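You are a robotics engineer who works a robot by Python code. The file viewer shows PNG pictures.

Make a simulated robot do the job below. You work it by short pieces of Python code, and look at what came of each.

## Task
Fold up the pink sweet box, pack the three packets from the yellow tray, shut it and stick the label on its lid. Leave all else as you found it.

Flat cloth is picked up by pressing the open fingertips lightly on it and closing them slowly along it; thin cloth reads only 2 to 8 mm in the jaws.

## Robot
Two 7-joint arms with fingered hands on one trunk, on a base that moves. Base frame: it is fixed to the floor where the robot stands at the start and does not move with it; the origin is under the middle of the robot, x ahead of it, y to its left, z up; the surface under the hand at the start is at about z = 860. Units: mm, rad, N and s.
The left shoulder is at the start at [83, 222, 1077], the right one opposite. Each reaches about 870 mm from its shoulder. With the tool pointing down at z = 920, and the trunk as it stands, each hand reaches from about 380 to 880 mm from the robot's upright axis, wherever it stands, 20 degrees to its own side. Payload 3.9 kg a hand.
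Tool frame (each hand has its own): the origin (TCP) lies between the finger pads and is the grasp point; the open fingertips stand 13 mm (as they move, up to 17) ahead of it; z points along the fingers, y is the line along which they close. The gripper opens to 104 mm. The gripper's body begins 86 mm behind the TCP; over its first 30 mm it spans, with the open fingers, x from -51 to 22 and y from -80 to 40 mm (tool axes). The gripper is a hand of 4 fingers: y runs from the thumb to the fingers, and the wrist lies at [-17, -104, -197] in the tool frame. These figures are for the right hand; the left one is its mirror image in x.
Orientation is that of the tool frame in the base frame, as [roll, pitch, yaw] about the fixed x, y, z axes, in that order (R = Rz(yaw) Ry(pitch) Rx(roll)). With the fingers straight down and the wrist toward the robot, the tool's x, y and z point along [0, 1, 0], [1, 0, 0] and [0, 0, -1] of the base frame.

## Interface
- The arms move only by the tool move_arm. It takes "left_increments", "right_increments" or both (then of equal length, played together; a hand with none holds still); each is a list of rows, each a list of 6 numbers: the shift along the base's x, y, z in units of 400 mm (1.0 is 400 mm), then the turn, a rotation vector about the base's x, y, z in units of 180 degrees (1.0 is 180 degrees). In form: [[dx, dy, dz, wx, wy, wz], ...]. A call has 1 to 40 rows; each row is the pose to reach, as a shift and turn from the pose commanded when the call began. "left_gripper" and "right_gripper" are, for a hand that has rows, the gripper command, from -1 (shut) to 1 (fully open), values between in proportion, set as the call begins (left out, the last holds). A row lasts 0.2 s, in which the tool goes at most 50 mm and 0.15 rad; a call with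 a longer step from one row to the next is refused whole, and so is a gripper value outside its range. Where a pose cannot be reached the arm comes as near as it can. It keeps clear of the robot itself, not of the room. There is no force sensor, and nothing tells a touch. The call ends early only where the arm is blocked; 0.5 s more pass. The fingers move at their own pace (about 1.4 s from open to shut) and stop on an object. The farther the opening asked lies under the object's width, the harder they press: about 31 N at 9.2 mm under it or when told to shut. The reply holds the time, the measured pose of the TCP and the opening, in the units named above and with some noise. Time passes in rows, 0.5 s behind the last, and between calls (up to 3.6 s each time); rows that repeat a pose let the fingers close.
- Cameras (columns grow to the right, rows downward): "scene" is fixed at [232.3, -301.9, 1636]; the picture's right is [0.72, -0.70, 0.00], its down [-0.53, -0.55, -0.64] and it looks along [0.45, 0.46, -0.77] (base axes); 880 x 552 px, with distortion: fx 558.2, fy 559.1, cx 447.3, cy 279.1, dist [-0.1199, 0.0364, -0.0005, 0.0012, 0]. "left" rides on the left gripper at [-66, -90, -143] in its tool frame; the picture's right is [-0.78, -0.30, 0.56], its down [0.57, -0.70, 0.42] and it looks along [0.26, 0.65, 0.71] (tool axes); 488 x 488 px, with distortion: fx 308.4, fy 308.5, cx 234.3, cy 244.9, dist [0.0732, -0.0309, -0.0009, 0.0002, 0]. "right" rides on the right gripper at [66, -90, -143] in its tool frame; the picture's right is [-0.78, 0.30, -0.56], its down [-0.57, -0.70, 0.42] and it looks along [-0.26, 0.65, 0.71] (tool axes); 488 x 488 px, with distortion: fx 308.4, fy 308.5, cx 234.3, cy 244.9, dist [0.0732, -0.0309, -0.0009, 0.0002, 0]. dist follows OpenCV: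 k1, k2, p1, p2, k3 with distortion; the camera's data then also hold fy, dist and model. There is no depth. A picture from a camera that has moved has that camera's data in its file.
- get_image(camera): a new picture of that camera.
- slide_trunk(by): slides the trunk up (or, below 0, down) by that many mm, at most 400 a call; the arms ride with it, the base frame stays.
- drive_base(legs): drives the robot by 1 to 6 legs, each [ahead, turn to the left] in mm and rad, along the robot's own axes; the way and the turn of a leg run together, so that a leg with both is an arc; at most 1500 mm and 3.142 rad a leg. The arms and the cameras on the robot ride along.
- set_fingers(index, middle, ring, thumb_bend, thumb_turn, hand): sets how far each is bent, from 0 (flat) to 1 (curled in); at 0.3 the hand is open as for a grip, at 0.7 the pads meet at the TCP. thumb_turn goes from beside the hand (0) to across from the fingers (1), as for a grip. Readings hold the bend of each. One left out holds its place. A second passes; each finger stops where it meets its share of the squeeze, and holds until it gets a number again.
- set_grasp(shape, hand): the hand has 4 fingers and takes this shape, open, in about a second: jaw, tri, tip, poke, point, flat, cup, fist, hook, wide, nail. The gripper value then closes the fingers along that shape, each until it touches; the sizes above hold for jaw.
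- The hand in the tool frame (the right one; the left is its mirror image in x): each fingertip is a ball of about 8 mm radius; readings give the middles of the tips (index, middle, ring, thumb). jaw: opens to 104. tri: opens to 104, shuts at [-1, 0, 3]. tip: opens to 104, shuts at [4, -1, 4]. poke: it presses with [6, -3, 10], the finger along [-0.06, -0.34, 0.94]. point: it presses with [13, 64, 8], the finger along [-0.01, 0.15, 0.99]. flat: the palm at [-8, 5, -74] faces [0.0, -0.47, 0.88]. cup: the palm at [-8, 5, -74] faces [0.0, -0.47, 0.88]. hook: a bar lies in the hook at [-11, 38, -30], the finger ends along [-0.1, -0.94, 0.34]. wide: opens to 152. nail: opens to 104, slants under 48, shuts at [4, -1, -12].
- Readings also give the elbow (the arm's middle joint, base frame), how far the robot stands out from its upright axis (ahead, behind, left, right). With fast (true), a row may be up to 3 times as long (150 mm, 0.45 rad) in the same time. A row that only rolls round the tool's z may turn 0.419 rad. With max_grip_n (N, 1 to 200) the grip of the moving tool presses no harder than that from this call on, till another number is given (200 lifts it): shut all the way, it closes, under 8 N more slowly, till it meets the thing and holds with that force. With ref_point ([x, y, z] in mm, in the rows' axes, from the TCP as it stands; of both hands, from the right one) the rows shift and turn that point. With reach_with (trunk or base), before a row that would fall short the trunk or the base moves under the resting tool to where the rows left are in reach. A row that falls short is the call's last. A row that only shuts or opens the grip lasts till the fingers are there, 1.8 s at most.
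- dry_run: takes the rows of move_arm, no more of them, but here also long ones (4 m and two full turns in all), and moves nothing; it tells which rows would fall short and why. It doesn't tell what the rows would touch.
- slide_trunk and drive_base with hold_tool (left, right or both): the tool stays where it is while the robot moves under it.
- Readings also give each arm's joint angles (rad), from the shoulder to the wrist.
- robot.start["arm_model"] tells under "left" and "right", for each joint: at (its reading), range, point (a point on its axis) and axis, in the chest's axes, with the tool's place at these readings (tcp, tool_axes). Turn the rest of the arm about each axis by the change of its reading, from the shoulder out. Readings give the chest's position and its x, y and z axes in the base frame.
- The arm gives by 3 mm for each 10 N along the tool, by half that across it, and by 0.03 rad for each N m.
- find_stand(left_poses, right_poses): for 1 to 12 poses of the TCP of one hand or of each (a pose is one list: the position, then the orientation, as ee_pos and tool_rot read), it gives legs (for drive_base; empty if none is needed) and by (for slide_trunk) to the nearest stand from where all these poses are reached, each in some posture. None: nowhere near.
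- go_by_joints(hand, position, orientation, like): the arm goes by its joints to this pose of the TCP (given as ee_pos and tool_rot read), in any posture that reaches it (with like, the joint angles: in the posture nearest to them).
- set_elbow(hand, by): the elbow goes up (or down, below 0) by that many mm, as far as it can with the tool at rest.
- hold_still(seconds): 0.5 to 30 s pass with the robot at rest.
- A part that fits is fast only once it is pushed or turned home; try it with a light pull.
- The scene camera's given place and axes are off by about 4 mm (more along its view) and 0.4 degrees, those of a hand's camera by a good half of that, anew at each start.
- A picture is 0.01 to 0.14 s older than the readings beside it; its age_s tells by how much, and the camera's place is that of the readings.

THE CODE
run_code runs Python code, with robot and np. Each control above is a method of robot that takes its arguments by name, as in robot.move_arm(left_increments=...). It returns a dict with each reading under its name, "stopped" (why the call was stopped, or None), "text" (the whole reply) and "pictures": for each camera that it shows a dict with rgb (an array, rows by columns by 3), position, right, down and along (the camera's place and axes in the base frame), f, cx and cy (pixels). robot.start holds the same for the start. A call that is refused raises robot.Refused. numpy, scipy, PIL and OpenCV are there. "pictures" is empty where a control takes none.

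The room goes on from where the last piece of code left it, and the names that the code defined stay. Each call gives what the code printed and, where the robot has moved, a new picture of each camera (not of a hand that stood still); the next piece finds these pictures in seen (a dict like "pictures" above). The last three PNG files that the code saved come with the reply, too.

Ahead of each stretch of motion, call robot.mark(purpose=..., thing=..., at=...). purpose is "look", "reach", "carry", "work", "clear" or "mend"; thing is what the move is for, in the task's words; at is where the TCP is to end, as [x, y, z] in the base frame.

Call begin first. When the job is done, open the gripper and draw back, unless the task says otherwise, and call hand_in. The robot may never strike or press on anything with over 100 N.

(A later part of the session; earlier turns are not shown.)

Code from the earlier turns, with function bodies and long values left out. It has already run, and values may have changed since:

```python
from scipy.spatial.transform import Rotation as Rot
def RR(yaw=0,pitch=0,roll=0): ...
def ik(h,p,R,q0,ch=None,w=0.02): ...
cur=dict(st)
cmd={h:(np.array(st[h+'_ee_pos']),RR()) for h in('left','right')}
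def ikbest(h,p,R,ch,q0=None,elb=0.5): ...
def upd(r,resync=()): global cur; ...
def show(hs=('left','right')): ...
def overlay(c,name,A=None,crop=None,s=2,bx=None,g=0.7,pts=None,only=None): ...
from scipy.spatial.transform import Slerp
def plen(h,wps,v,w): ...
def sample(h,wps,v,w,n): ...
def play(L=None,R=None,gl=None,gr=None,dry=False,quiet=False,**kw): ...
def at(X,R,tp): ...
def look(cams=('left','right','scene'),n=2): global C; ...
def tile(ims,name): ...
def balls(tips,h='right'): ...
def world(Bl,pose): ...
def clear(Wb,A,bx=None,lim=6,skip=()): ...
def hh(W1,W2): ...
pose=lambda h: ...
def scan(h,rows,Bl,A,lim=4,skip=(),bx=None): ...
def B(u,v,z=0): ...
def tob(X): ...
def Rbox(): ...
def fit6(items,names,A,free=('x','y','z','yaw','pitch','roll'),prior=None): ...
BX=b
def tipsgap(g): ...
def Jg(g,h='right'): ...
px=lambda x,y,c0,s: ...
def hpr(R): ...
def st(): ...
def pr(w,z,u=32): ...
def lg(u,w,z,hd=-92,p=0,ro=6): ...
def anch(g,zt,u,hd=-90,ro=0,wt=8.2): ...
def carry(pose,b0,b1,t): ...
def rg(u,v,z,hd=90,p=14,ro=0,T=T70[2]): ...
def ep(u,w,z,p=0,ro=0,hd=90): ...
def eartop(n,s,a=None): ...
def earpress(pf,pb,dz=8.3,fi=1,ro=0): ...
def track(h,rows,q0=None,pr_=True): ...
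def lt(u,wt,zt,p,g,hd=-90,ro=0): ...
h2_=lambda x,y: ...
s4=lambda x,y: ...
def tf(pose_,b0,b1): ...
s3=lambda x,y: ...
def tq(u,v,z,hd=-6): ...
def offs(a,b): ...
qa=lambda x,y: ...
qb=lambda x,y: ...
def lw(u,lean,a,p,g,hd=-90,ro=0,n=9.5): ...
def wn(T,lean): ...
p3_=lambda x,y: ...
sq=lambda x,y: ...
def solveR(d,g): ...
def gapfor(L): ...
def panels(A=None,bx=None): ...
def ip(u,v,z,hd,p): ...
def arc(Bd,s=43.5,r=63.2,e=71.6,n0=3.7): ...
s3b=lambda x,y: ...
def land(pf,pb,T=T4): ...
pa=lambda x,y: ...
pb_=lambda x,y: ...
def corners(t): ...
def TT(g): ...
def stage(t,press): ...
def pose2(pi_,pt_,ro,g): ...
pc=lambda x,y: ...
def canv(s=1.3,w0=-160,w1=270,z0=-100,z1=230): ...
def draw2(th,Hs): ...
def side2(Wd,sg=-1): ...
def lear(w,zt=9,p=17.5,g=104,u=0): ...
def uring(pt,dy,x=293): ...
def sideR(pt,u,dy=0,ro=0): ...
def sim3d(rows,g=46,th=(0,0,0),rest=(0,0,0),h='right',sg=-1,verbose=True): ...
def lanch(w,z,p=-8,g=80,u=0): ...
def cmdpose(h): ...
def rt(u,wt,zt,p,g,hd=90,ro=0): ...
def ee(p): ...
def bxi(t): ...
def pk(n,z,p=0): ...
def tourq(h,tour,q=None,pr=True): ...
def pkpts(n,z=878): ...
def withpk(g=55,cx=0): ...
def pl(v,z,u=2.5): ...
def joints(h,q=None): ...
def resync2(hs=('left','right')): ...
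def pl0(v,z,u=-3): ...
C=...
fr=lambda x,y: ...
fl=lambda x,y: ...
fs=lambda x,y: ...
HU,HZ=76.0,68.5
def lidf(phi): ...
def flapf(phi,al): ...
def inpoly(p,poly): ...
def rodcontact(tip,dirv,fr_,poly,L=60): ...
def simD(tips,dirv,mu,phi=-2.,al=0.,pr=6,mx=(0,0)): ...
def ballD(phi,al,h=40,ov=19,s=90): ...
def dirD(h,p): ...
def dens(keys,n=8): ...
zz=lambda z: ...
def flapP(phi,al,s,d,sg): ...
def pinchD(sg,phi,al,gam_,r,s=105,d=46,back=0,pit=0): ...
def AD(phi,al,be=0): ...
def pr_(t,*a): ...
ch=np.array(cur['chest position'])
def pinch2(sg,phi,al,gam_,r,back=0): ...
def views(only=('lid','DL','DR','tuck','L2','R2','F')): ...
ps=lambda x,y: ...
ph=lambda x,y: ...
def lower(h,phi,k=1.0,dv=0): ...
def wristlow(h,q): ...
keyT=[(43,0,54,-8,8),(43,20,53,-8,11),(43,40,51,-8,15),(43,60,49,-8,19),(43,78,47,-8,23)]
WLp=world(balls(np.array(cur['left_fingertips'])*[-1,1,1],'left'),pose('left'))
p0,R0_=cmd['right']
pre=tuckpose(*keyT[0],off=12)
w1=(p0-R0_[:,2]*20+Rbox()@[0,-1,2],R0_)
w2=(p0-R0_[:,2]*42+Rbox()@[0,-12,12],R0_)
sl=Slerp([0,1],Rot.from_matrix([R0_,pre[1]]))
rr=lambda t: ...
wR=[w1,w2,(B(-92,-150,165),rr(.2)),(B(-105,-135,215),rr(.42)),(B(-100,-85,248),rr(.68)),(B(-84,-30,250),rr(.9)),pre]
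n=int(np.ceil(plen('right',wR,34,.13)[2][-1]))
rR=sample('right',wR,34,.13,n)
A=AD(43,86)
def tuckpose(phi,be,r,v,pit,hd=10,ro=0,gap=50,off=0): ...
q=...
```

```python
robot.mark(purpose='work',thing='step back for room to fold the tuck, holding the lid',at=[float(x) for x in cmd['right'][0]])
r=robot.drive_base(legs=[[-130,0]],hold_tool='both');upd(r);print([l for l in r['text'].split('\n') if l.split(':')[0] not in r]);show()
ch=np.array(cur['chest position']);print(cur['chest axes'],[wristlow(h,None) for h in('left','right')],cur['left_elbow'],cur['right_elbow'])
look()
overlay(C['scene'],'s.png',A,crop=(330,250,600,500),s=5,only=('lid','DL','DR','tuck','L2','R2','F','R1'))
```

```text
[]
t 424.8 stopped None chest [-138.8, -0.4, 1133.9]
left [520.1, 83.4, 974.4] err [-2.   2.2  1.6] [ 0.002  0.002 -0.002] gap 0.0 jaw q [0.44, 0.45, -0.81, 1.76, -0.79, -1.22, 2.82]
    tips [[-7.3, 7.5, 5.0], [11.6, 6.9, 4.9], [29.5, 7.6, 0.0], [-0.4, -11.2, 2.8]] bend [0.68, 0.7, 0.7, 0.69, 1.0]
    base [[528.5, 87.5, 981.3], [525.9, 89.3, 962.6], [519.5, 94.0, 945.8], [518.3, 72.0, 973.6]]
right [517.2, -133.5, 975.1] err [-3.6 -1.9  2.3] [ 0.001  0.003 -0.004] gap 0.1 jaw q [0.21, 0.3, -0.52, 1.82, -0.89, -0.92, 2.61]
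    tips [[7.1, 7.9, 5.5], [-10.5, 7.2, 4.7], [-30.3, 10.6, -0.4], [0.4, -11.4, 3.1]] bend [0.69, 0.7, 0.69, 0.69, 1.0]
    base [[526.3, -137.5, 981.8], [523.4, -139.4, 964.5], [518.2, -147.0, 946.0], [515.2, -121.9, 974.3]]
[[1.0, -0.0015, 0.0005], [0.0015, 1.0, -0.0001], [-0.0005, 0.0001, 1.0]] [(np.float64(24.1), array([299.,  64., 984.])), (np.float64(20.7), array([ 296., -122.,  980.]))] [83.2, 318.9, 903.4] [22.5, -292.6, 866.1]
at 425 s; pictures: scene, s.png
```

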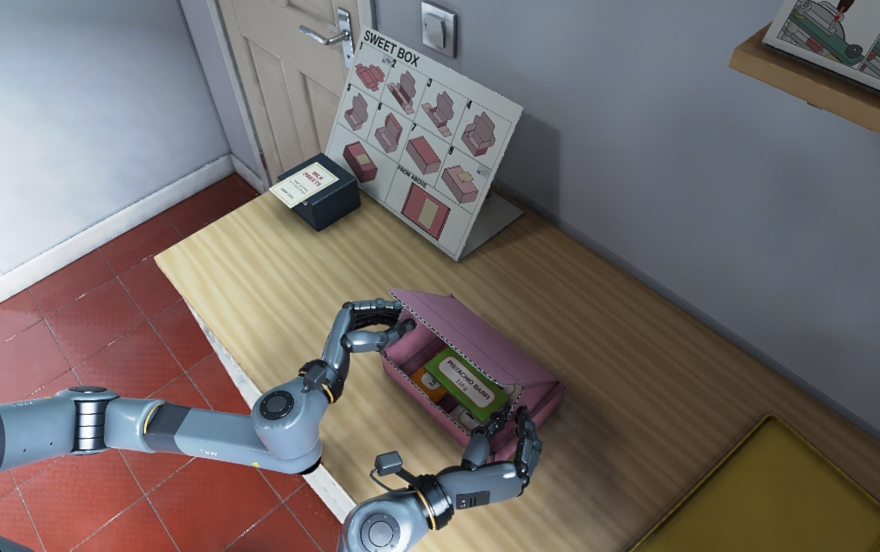

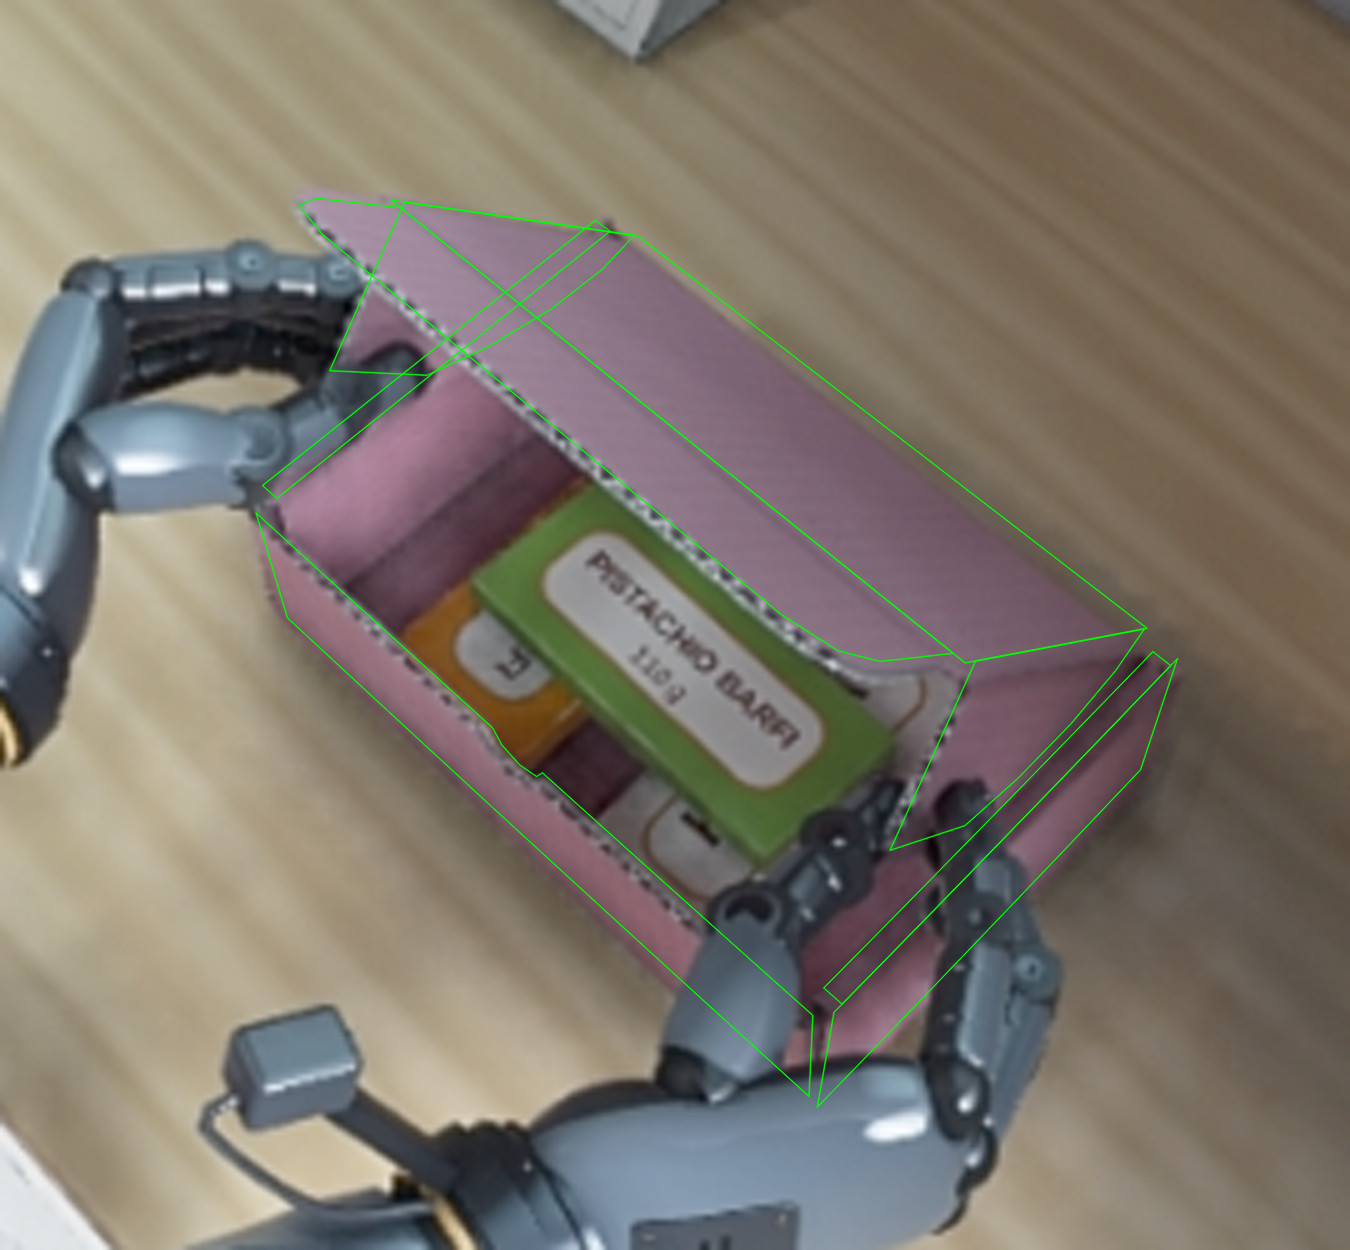

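```python
resync2()
BX.update(x=551.8,y=-23.2,yaw=0.8)
HD=12
keyT=[(43.5,0,54,0,12),(43.5,20,53,0,16),(43.5,40,51.5,0,20),(43.5,60,49.5,0,24),(43.5,78,47.5,0,28)]
p0,R0_=cmd['right'];pre=tuckpose(*keyT[0],hd=HD,off=12)
w0=(p0-R0_[:,2]*3,R0_);w1=(p0-R0_[:,2]*20+Rbox()@[0,-2,2],R0_)
sl=Slerp([0,1],Rot.from_matrix([R0_,pre[1]]));rr=lambda t:sl(t).as_matrix()
w2=(p0-R0_[:,2]*42+Rbox()@[0,-12,10],rr(.04))
wR=[w2,(B(-92,-156,160),rr(.2)),(B(-108,-142,205),rr(.42)),(B(-108,-88,243),rr(.68)),(B(-88,-28,248),rr(.9)),pre]
sv=cmd['right'];cmd['right']=w1;n=int(np.ceil(plen('right',wR,36,.135)[2][-1]));rR=[w0,w1]+sample('right',wR,36,.135,n);cmd['right']=sv;print(len(rR))
A=AD(43.5,86);scan('right',rR,Jg(50),A,lim=12)
WLp=world(balls(np.array(cur['left_fingertips'])*[-1,1,1],'left'),pose('left'))
fold=[tuckpose(*k,hd=HD) for k in dens(keyT,2)]
print([hh(WLp,world(Jg(50),p))[2] for p in rR+fold])
play(None,rR+fold,dry=True)
q=np.array(cur['right_joint angles'])
for p in (rR+fold)[::2]:
    q,_,_=ik('right',*p,q,ch);print(q.round(2),wristlow('right',q))
```

```text
16
[97.0, 107.0, 138.2, 152.8, 168.2, 172.6, 173.9, 170.4, 159.6, 149.1, 139.4, 129.2, 117.4, 107.1, 95.7, 82.1, 73.7, 66.3, 59.5, 53.9, 49.3, 46.7, 44.8, 43.6, 42.7]
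every row is in reach
[ 0.2   0.31 -0.52  1.83 -0.89 -0.92  2.61] (np.float64(21.4), array([ 292., -124.,  981.]))
[ 0.1   0.44 -0.49  2.04 -0.75 -0.93  2.46] (np.float64(45.4), array([ 256., -163., 1004.]))
[ 0.12  0.69 -0.45  2.22 -0.42 -0.98  2.19] (np.float64(94.9), array([ 242., -205., 1052.]))
[ 0.23  0.89 -0.43  2.34 -0.11 -1.07  1.97] (np.float64(149.7), array([ 239., -217., 1106.]))
[ 0.4   1.02 -0.43  2.39  0.2  -1.16  1.75] (np.float64(203.8), array([ 246., -212., 1159.]))
[ 0.65  1.05 -0.5   2.36  0.46 -1.29  1.53] (np.float64(255.1), array([ 261., -188., 1208.]))
[ 0.9   0.98 -0.61  2.25  0.63 -1.4   1.32] (np.float64(293.9), array([ 288., -150., 1243.]))
[ 1.12  0.86 -0.73  2.08  0.74 -1.49  1.12] (np.float64(319.4), array([ 321., -100., 1266.]))
[ 1.17  0.79 -0.82  2.03  0.76 -1.51  1.05] (np.float64(309.7), array([ 329.,  -70., 1255.]))
[ 1.1   0.83 -0.84  2.13  0.64 -1.48  1.11] (np.float64(279.3), array([ 303.,  -72., 1229.]))
[ 1.02  0.85 -0.89  2.2   0.49 -1.43  1.16] (np.float64(244.5), array([ 285.,  -75., 1197.]))
[ 0.95  0.86 -0.94  2.22  0.34 -1.36  1.21] (np.float64(209.6), array([ 275.,  -77., 1165.]))
[ 0.89  0.86 -0.98  2.21  0.18 -1.29  1.25] (np.float64(178.1), array([ 271.,  -78., 1136.]))
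at 425 s; pictures: scene
```

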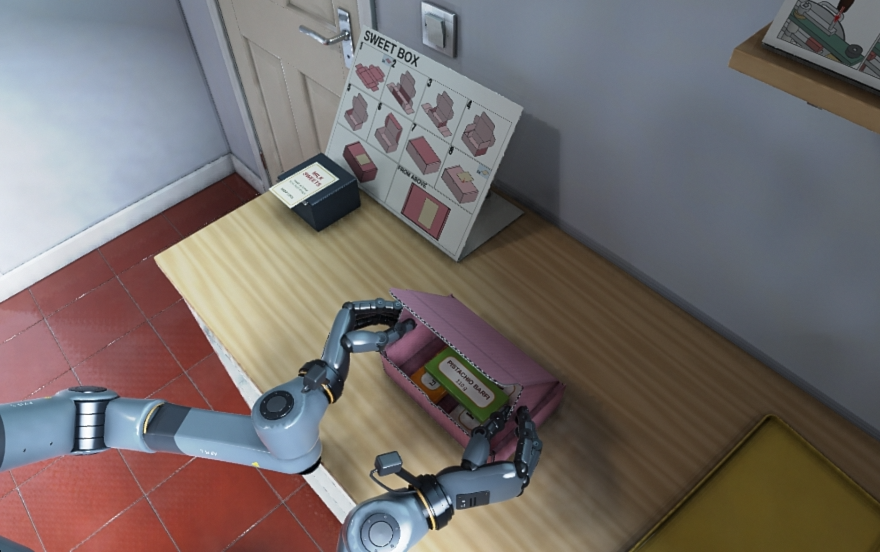

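```python
robot.mark(purpose='reach',thing='tuck flap of the lid',at=[float(x) for x in pre[0]])
play(None,rR,gr=50,max_grip_n=20)
look()
overlay(C['scene'],'s.png',A,crop=(330,250,600,500),s=5,only=('lid','DL','DR','tuck','L2','R2','F','R1'))
tile([overlay(C[k],None,A,s=2,only=('lid','DL','DR','tuck','L2','R2','F')) for k in('left','right')],'a.png');show(['left'])
```

```text
t 428.5 stopped None chest [-137.9, 0.8, 1134.1]
right [474.2, -20.7, 1091.9] err [ 0.4 -0.1 -0.6] [-0.004  0.002  0.004] gap 48.9 jaw q [1.2, 0.79, -0.83, 1.98, 0.78, -1.49, 1.03]
    tips [[10.3, 32.5, 3.8], [-11.3, 32.6, 3.9], [-31.8, 33.5, 1.0], [0.1, -34.1, 3.4]] bend [0.51, 0.51, 0.5, 0.5, 1.0]
    base [[503.6, -3.3, 1094.8], [508.6, -24.3, 1094.8], [513.5, -44.2, 1097.9], [442.3, -28.0, 1081.6]]
t 428.5 stopped None chest [-137.9, 0.8, 1134.1]
left [520.2, 83.5, 974.6] err [-0.6  1.5  0.3] [-0.003  0.001 -0.002] gap 0.0 jaw q [0.44, 0.46, -0.81, 1.76, -0.79, -1.22, 2.82]
    tips [[-6.5, 4.9, 3.8], [11.4, 3.3, 3.4], [29.5, 7.6, 0.0], [0.0, -11.8, 4.0]] bend [0.7, 0.71, 0.7, 0.69, 1.0]
    base [[526.4, 85.8, 980.7], [523.2, 86.6, 963.0], [519.6, 94.0, 946.0], [519.2, 71.2, 973.2]]
at 428 s; pictures: scene, right, s.png, a.png
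```

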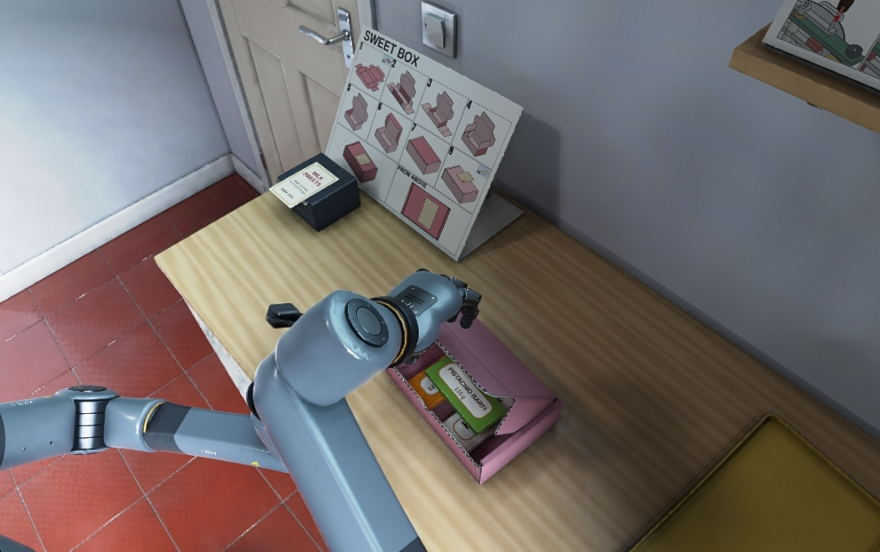

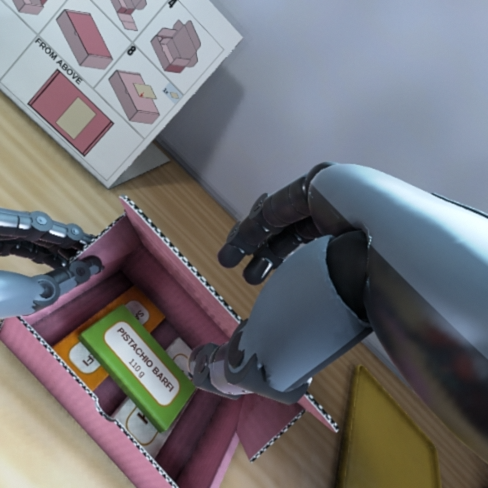

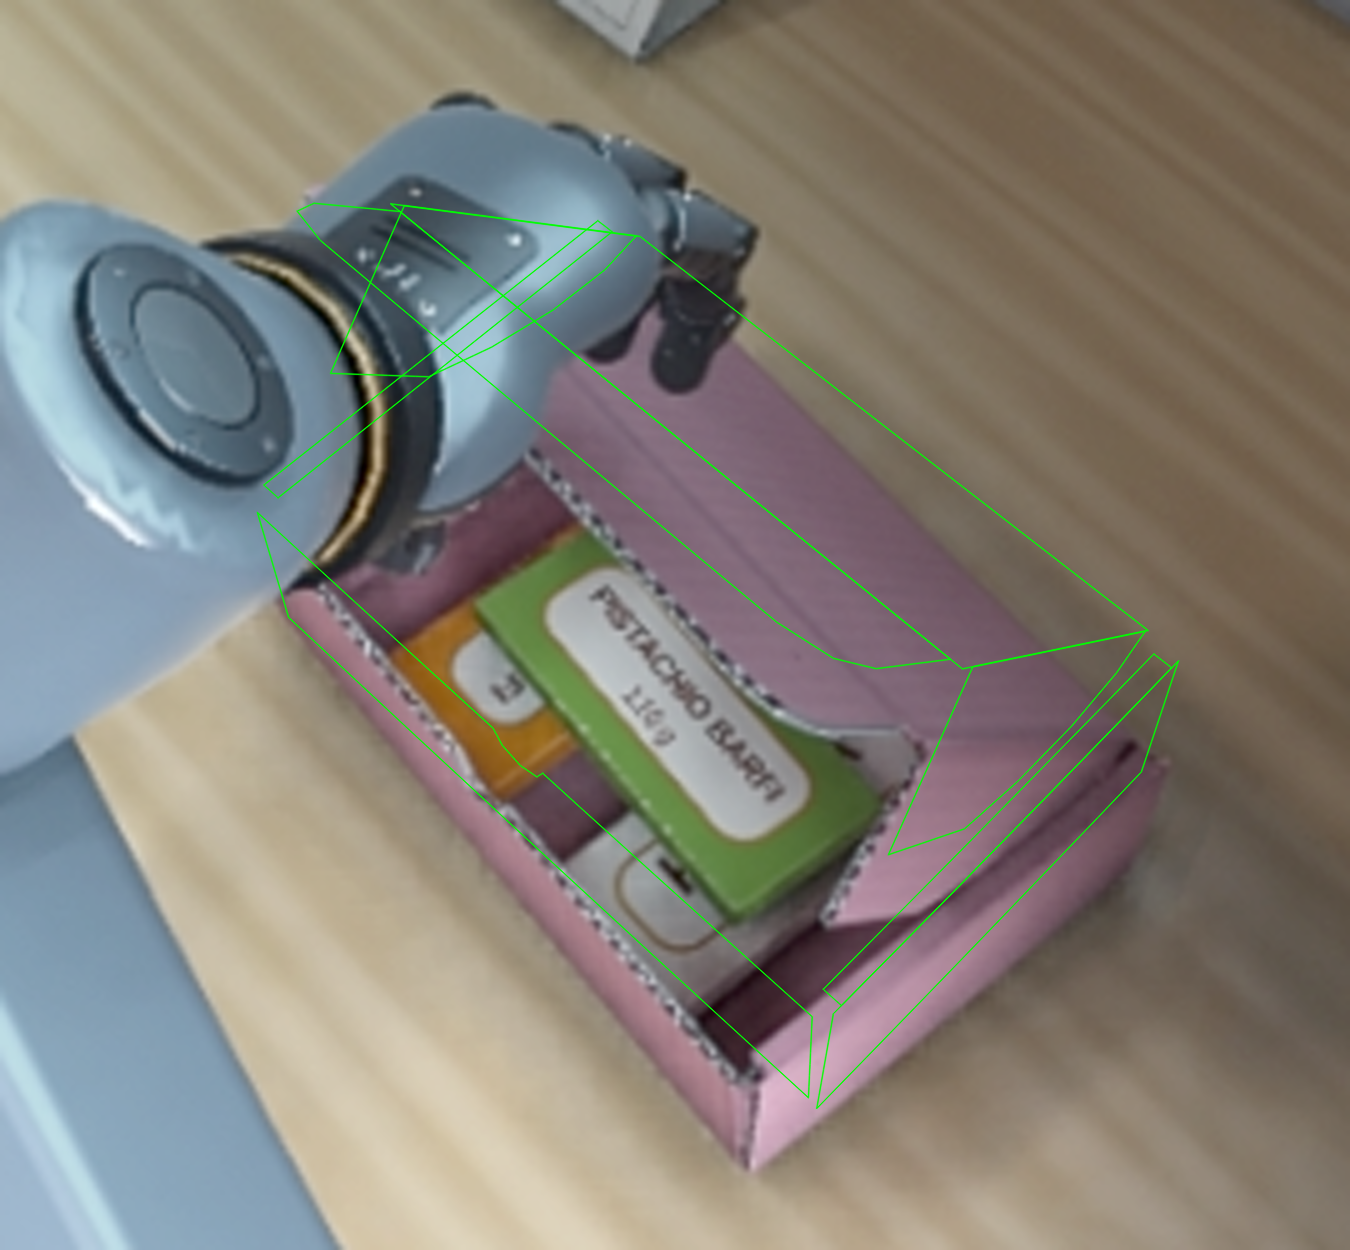

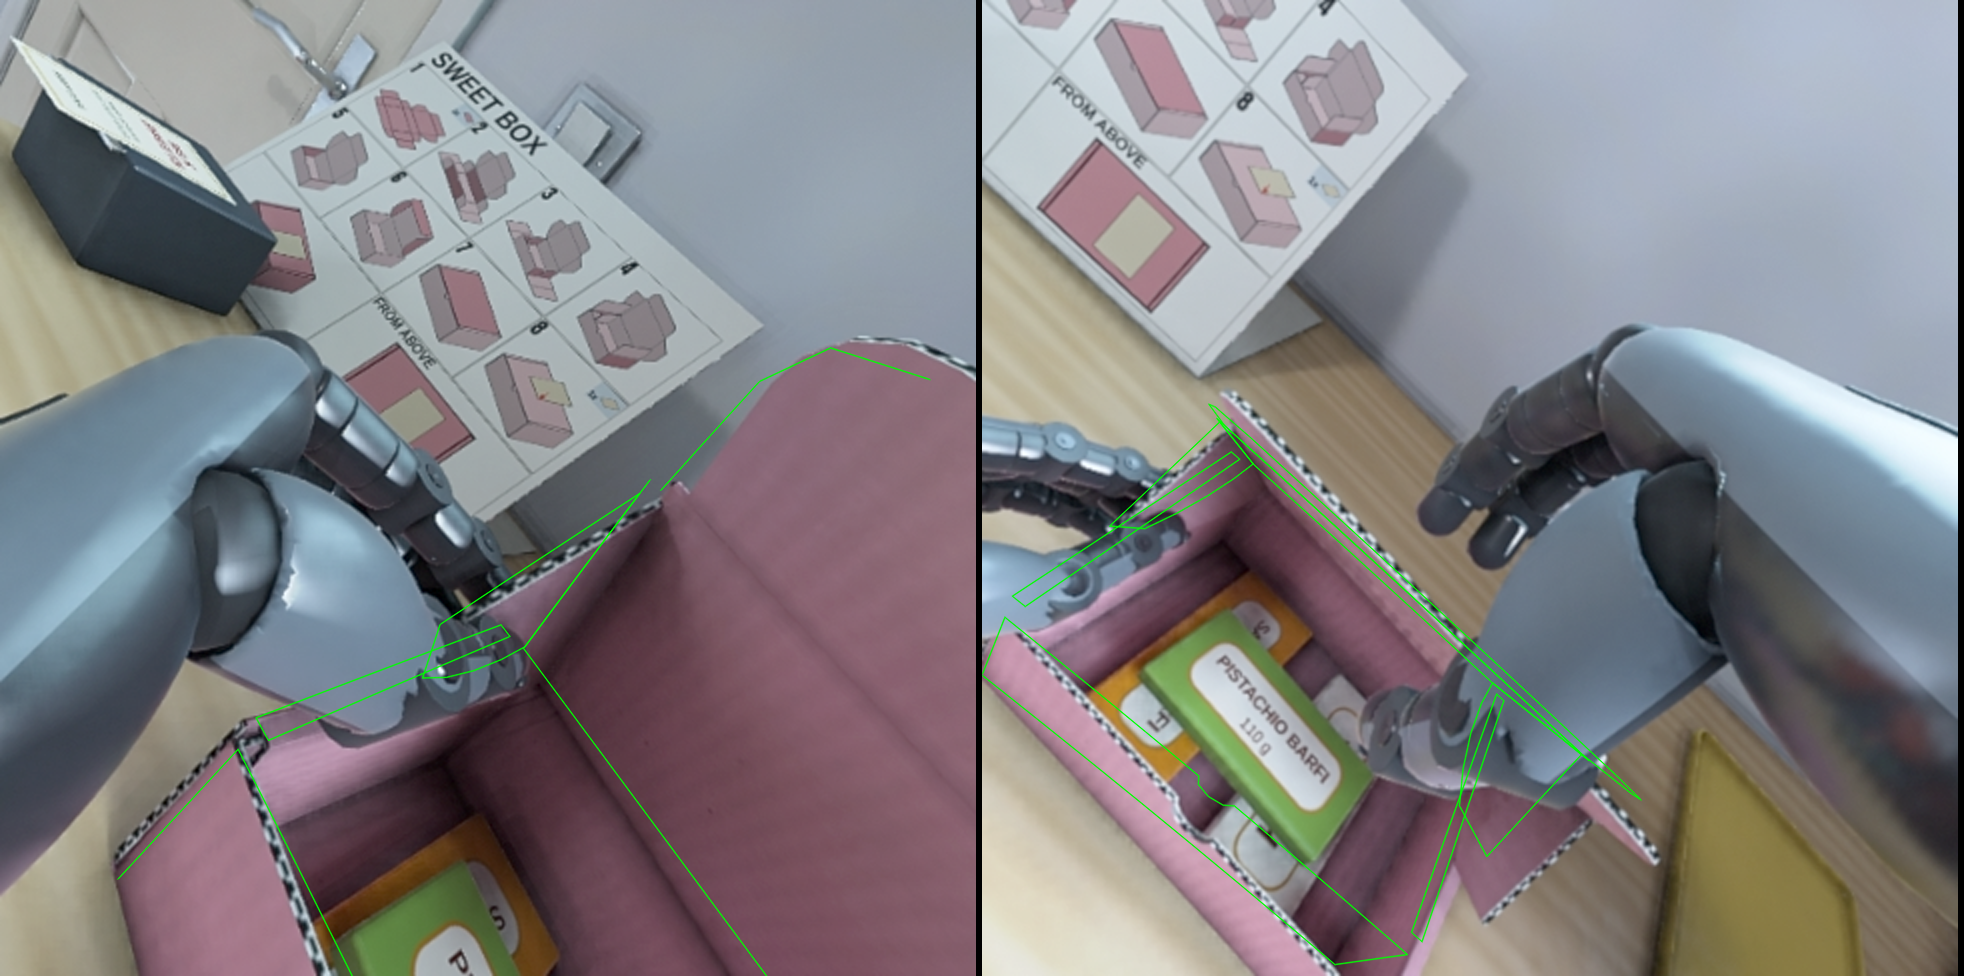

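```python
ps=lambda x,y:px(x,y,(330,250),5);ph=lambda x,y:px(x,y,(0,0),2)
sc,lc,rc=C['scene'],C['left'],C['right'];S7,L7,R7=sc['raw'],lc['raw'],rc['raw']
it=[(sc,'R1',0,ps(750,1170)),(sc,'R1',2,ps(1168,765)),(sc,'F',8,ps(750,1078)),(sc,'DR',5,ps(826,920)),(sc,'lid',3,ps(912,730)),(sc,'F',5,ps(492,800)),
(lc,'lid',2,ph(682,487)),(lc,'F',2,ph(250,748)),(lc,'L1',1,ph(252,722)),(lc,'DL',5,ph(465,617)),(rc,'F',5,ph(1200-982,835)),(rc,'DR',5,ph(1482-982,918)),(rc,'DR',6,ph(1590-982,818))]
A1,B1=fit6(it,['lid','DL','DR','F'],A,free=('x','y','yaw'),prior={'F':(86,1)})
BX.update(B1);A=A1
overlay(C['scene'],'s.png',A,crop=(330,250,600,500),s=5,only=('lid','DL','DR','tuck','L2','R2','F','R1'))
tile([overlay(C[k],None,A,s=2,only=('lid','DL','DR','tuck','L2','R2','F')) for k in('left','right')],'a.png')
```

```text
{'lid': 43.7, 'DL': 83.8, 'DR': 86.2, 'F': 87.7} {'x': 538.1, 'y': -32.9, 'z': 862.4, 'yaw': -6.5, 'pitch': 0.0, 'roll': 0.0} res [1.  0.4 1.3 1.1 2.4 1.9 3.1 0.6 0.6 1.8 9.  0.6 3.9]
at 428 s; pictures: s.png, a.png
```

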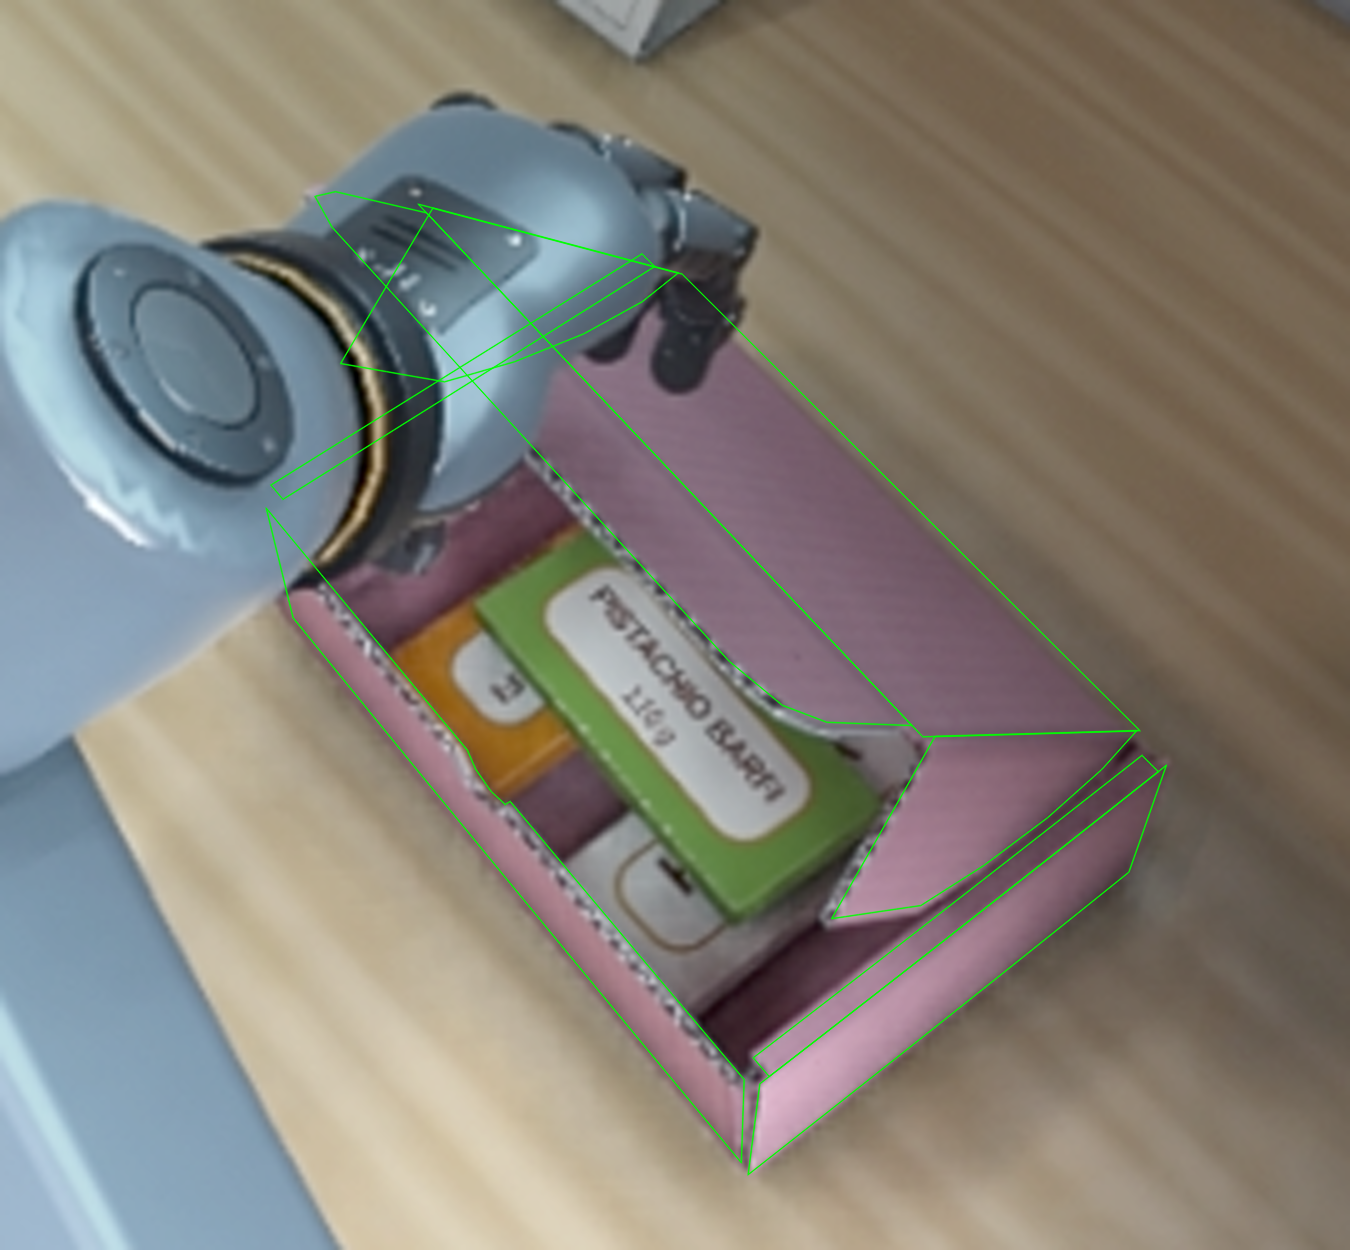

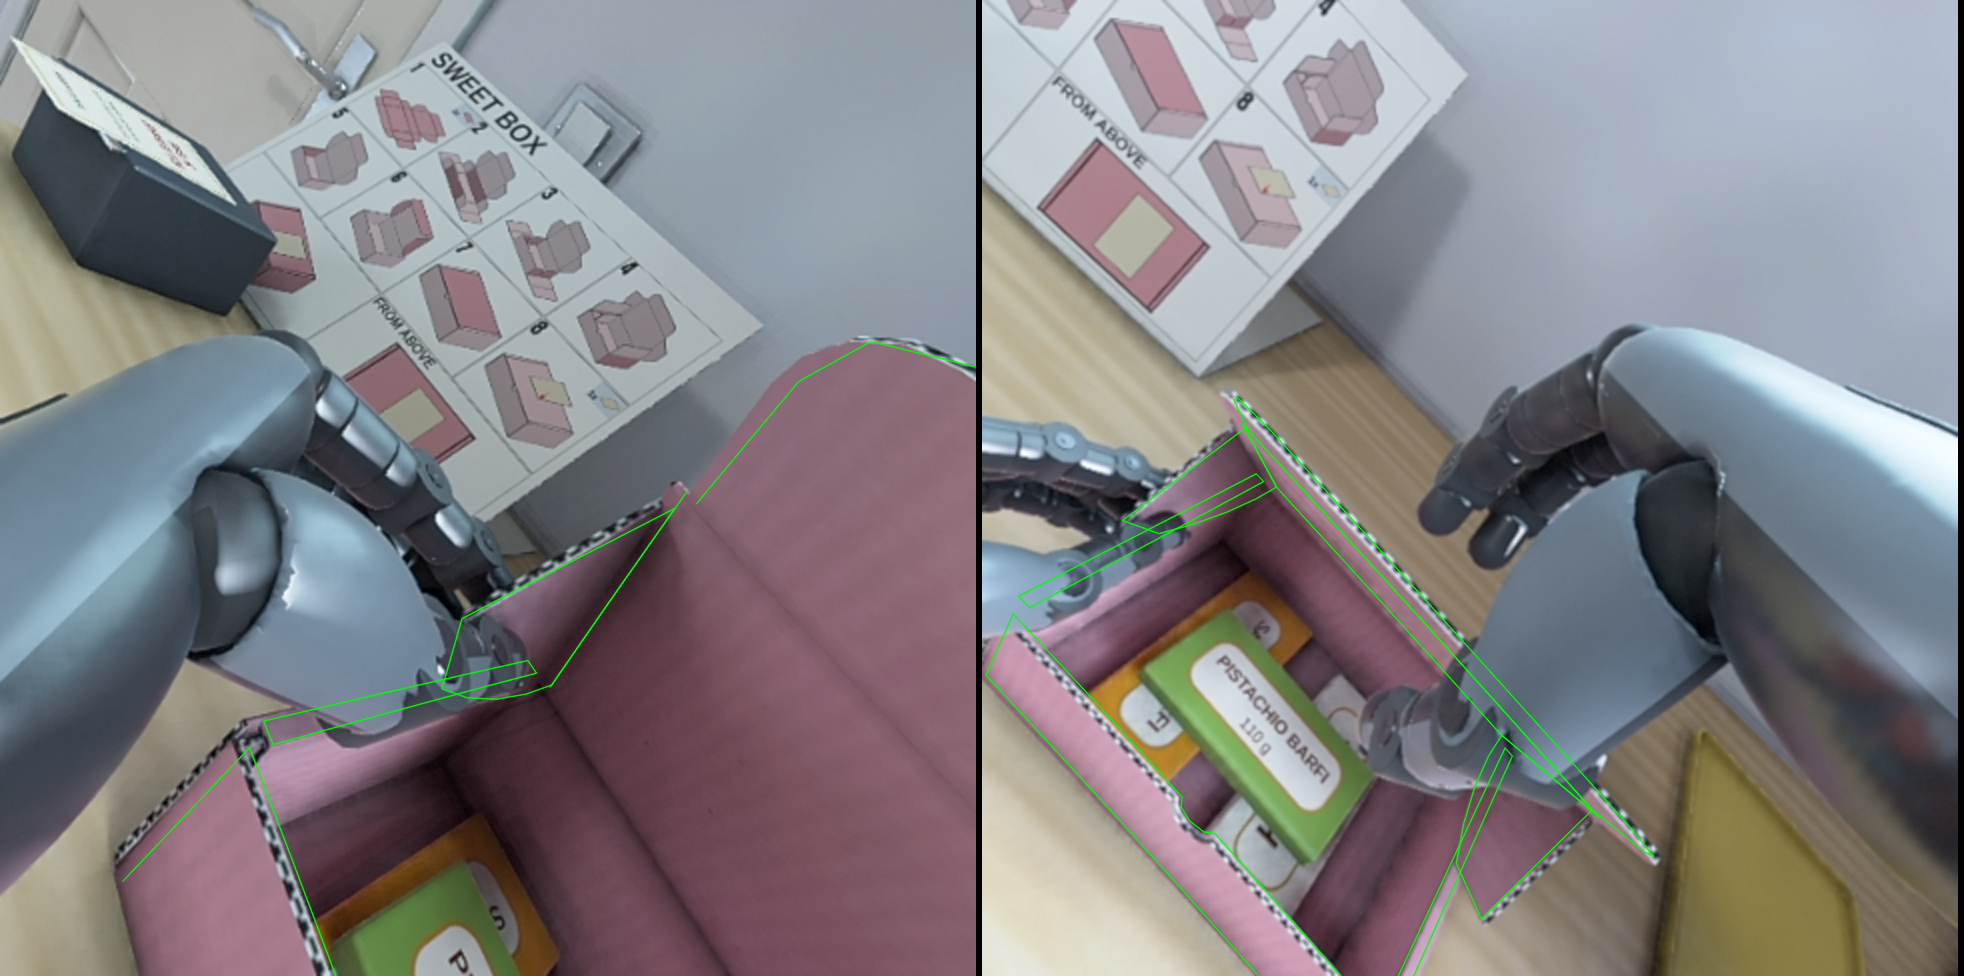

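```python
PH=41.6
keyT=[(PH,0,53,0,12),(PH,20,52.5,0,16),(PH,40,51.5,0,20),(PH,60,49.5,0,24),(PH,80,47.5,0,28)]
fold=[tuckpose(*keyT[0],hd=15,off=8)]+[tuckpose(*k,hd=13) for k in dens(keyT,2)]
WLp=world(balls(np.array(cur['left_fingertips'])*[-1,1,1],'left'),pose('left'))
print([hh(WLp,world(Jg(50),p))[2] for p in fold],[(be,clear(WLp,AD(PH,86,be),lim=60).get('tuck')) for be in(60,70,80,90)],(fold[0][0]-cmd['right'][0]).round(1))
if play(None,fold,dry=True):
    robot.mark(purpose='work',thing='fold the tuck flap',at=[float(x) for x in fold[-1][0]])
    play(None,fold)
    look();A.update(tuck=80)
    overlay(C['scene'],'s.png',A,crop=(330,250,600,500),s=5,only=('lid','DL','DR','tuck','L2','R2','F','R1'))
    tile([overlay(C[k],None,A,s=2,only=('lid','DL','DR','tuck','L2','R2','F')) for k in('left','right')],'a.png');show(['left'])
```

```text
[75.3, 66.9, 58.4, 51.0, 44.6, 39.2, 35.5, 33.7, 32.4, 31.3] [(60, ('thumb0', 32.3)), (70, ('thumb1', 23.5)), (80, ('thumb1', 16.6)), (90, ('thumb1', 10.6))] [-9.3 -2.2  1. ]
every row is in reach
t 430.8 stopped None chest [-139.2, -0.4, 1132.1]
right [437.5, -18.9, 1015.9] err [-0.6 -0.8  2. ] [ 0.008 -0.008  0.003] gap 49.6 jaw q [0.99, 0.86, -1.07, 2.22, 0.17, -1.43, 1.39]
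    tips [[9.8, 33.1, 4.5], [-11.3, 32.6, 3.9], [-31.8, 33.5, 1.0], [0.1, -34.1, 3.4]] bend [0.51, 0.51, 0.5, 0.5, 1.0]
    base [[467.4, -5.6, 1027.8], [469.1, -26.6, 1028.0], [470.9, -47.1, 1030.8], [409.3, -22.0, 996.6]]
t 430.8 stopped None chest [-139.2, -0.4, 1132.1]
left [519.7, 83.1, 974.1] err [-1.1  1.1 -0.2] [-0.003  0.001 -0.002] gap 0.0 jaw q [0.44, 0.46, -0.8, 1.77, -0.78, -1.22, 2.81]
    tips [[-6.5, 4.9, 3.8], [11.4, 3.3, 3.4], [29.5, 7.6, 0.0], [0.5, -12.3, 3.6]] bend [0.7, 0.71, 0.7, 0.7, 1.0]
    base [[525.9, 85.4, 980.2], [522.7, 86.2, 962.5], [519.1, 93.6, 945.5], [518.0, 70.5, 972.3]]
at 431 s; pictures: scene, right, s.png, a.png
```

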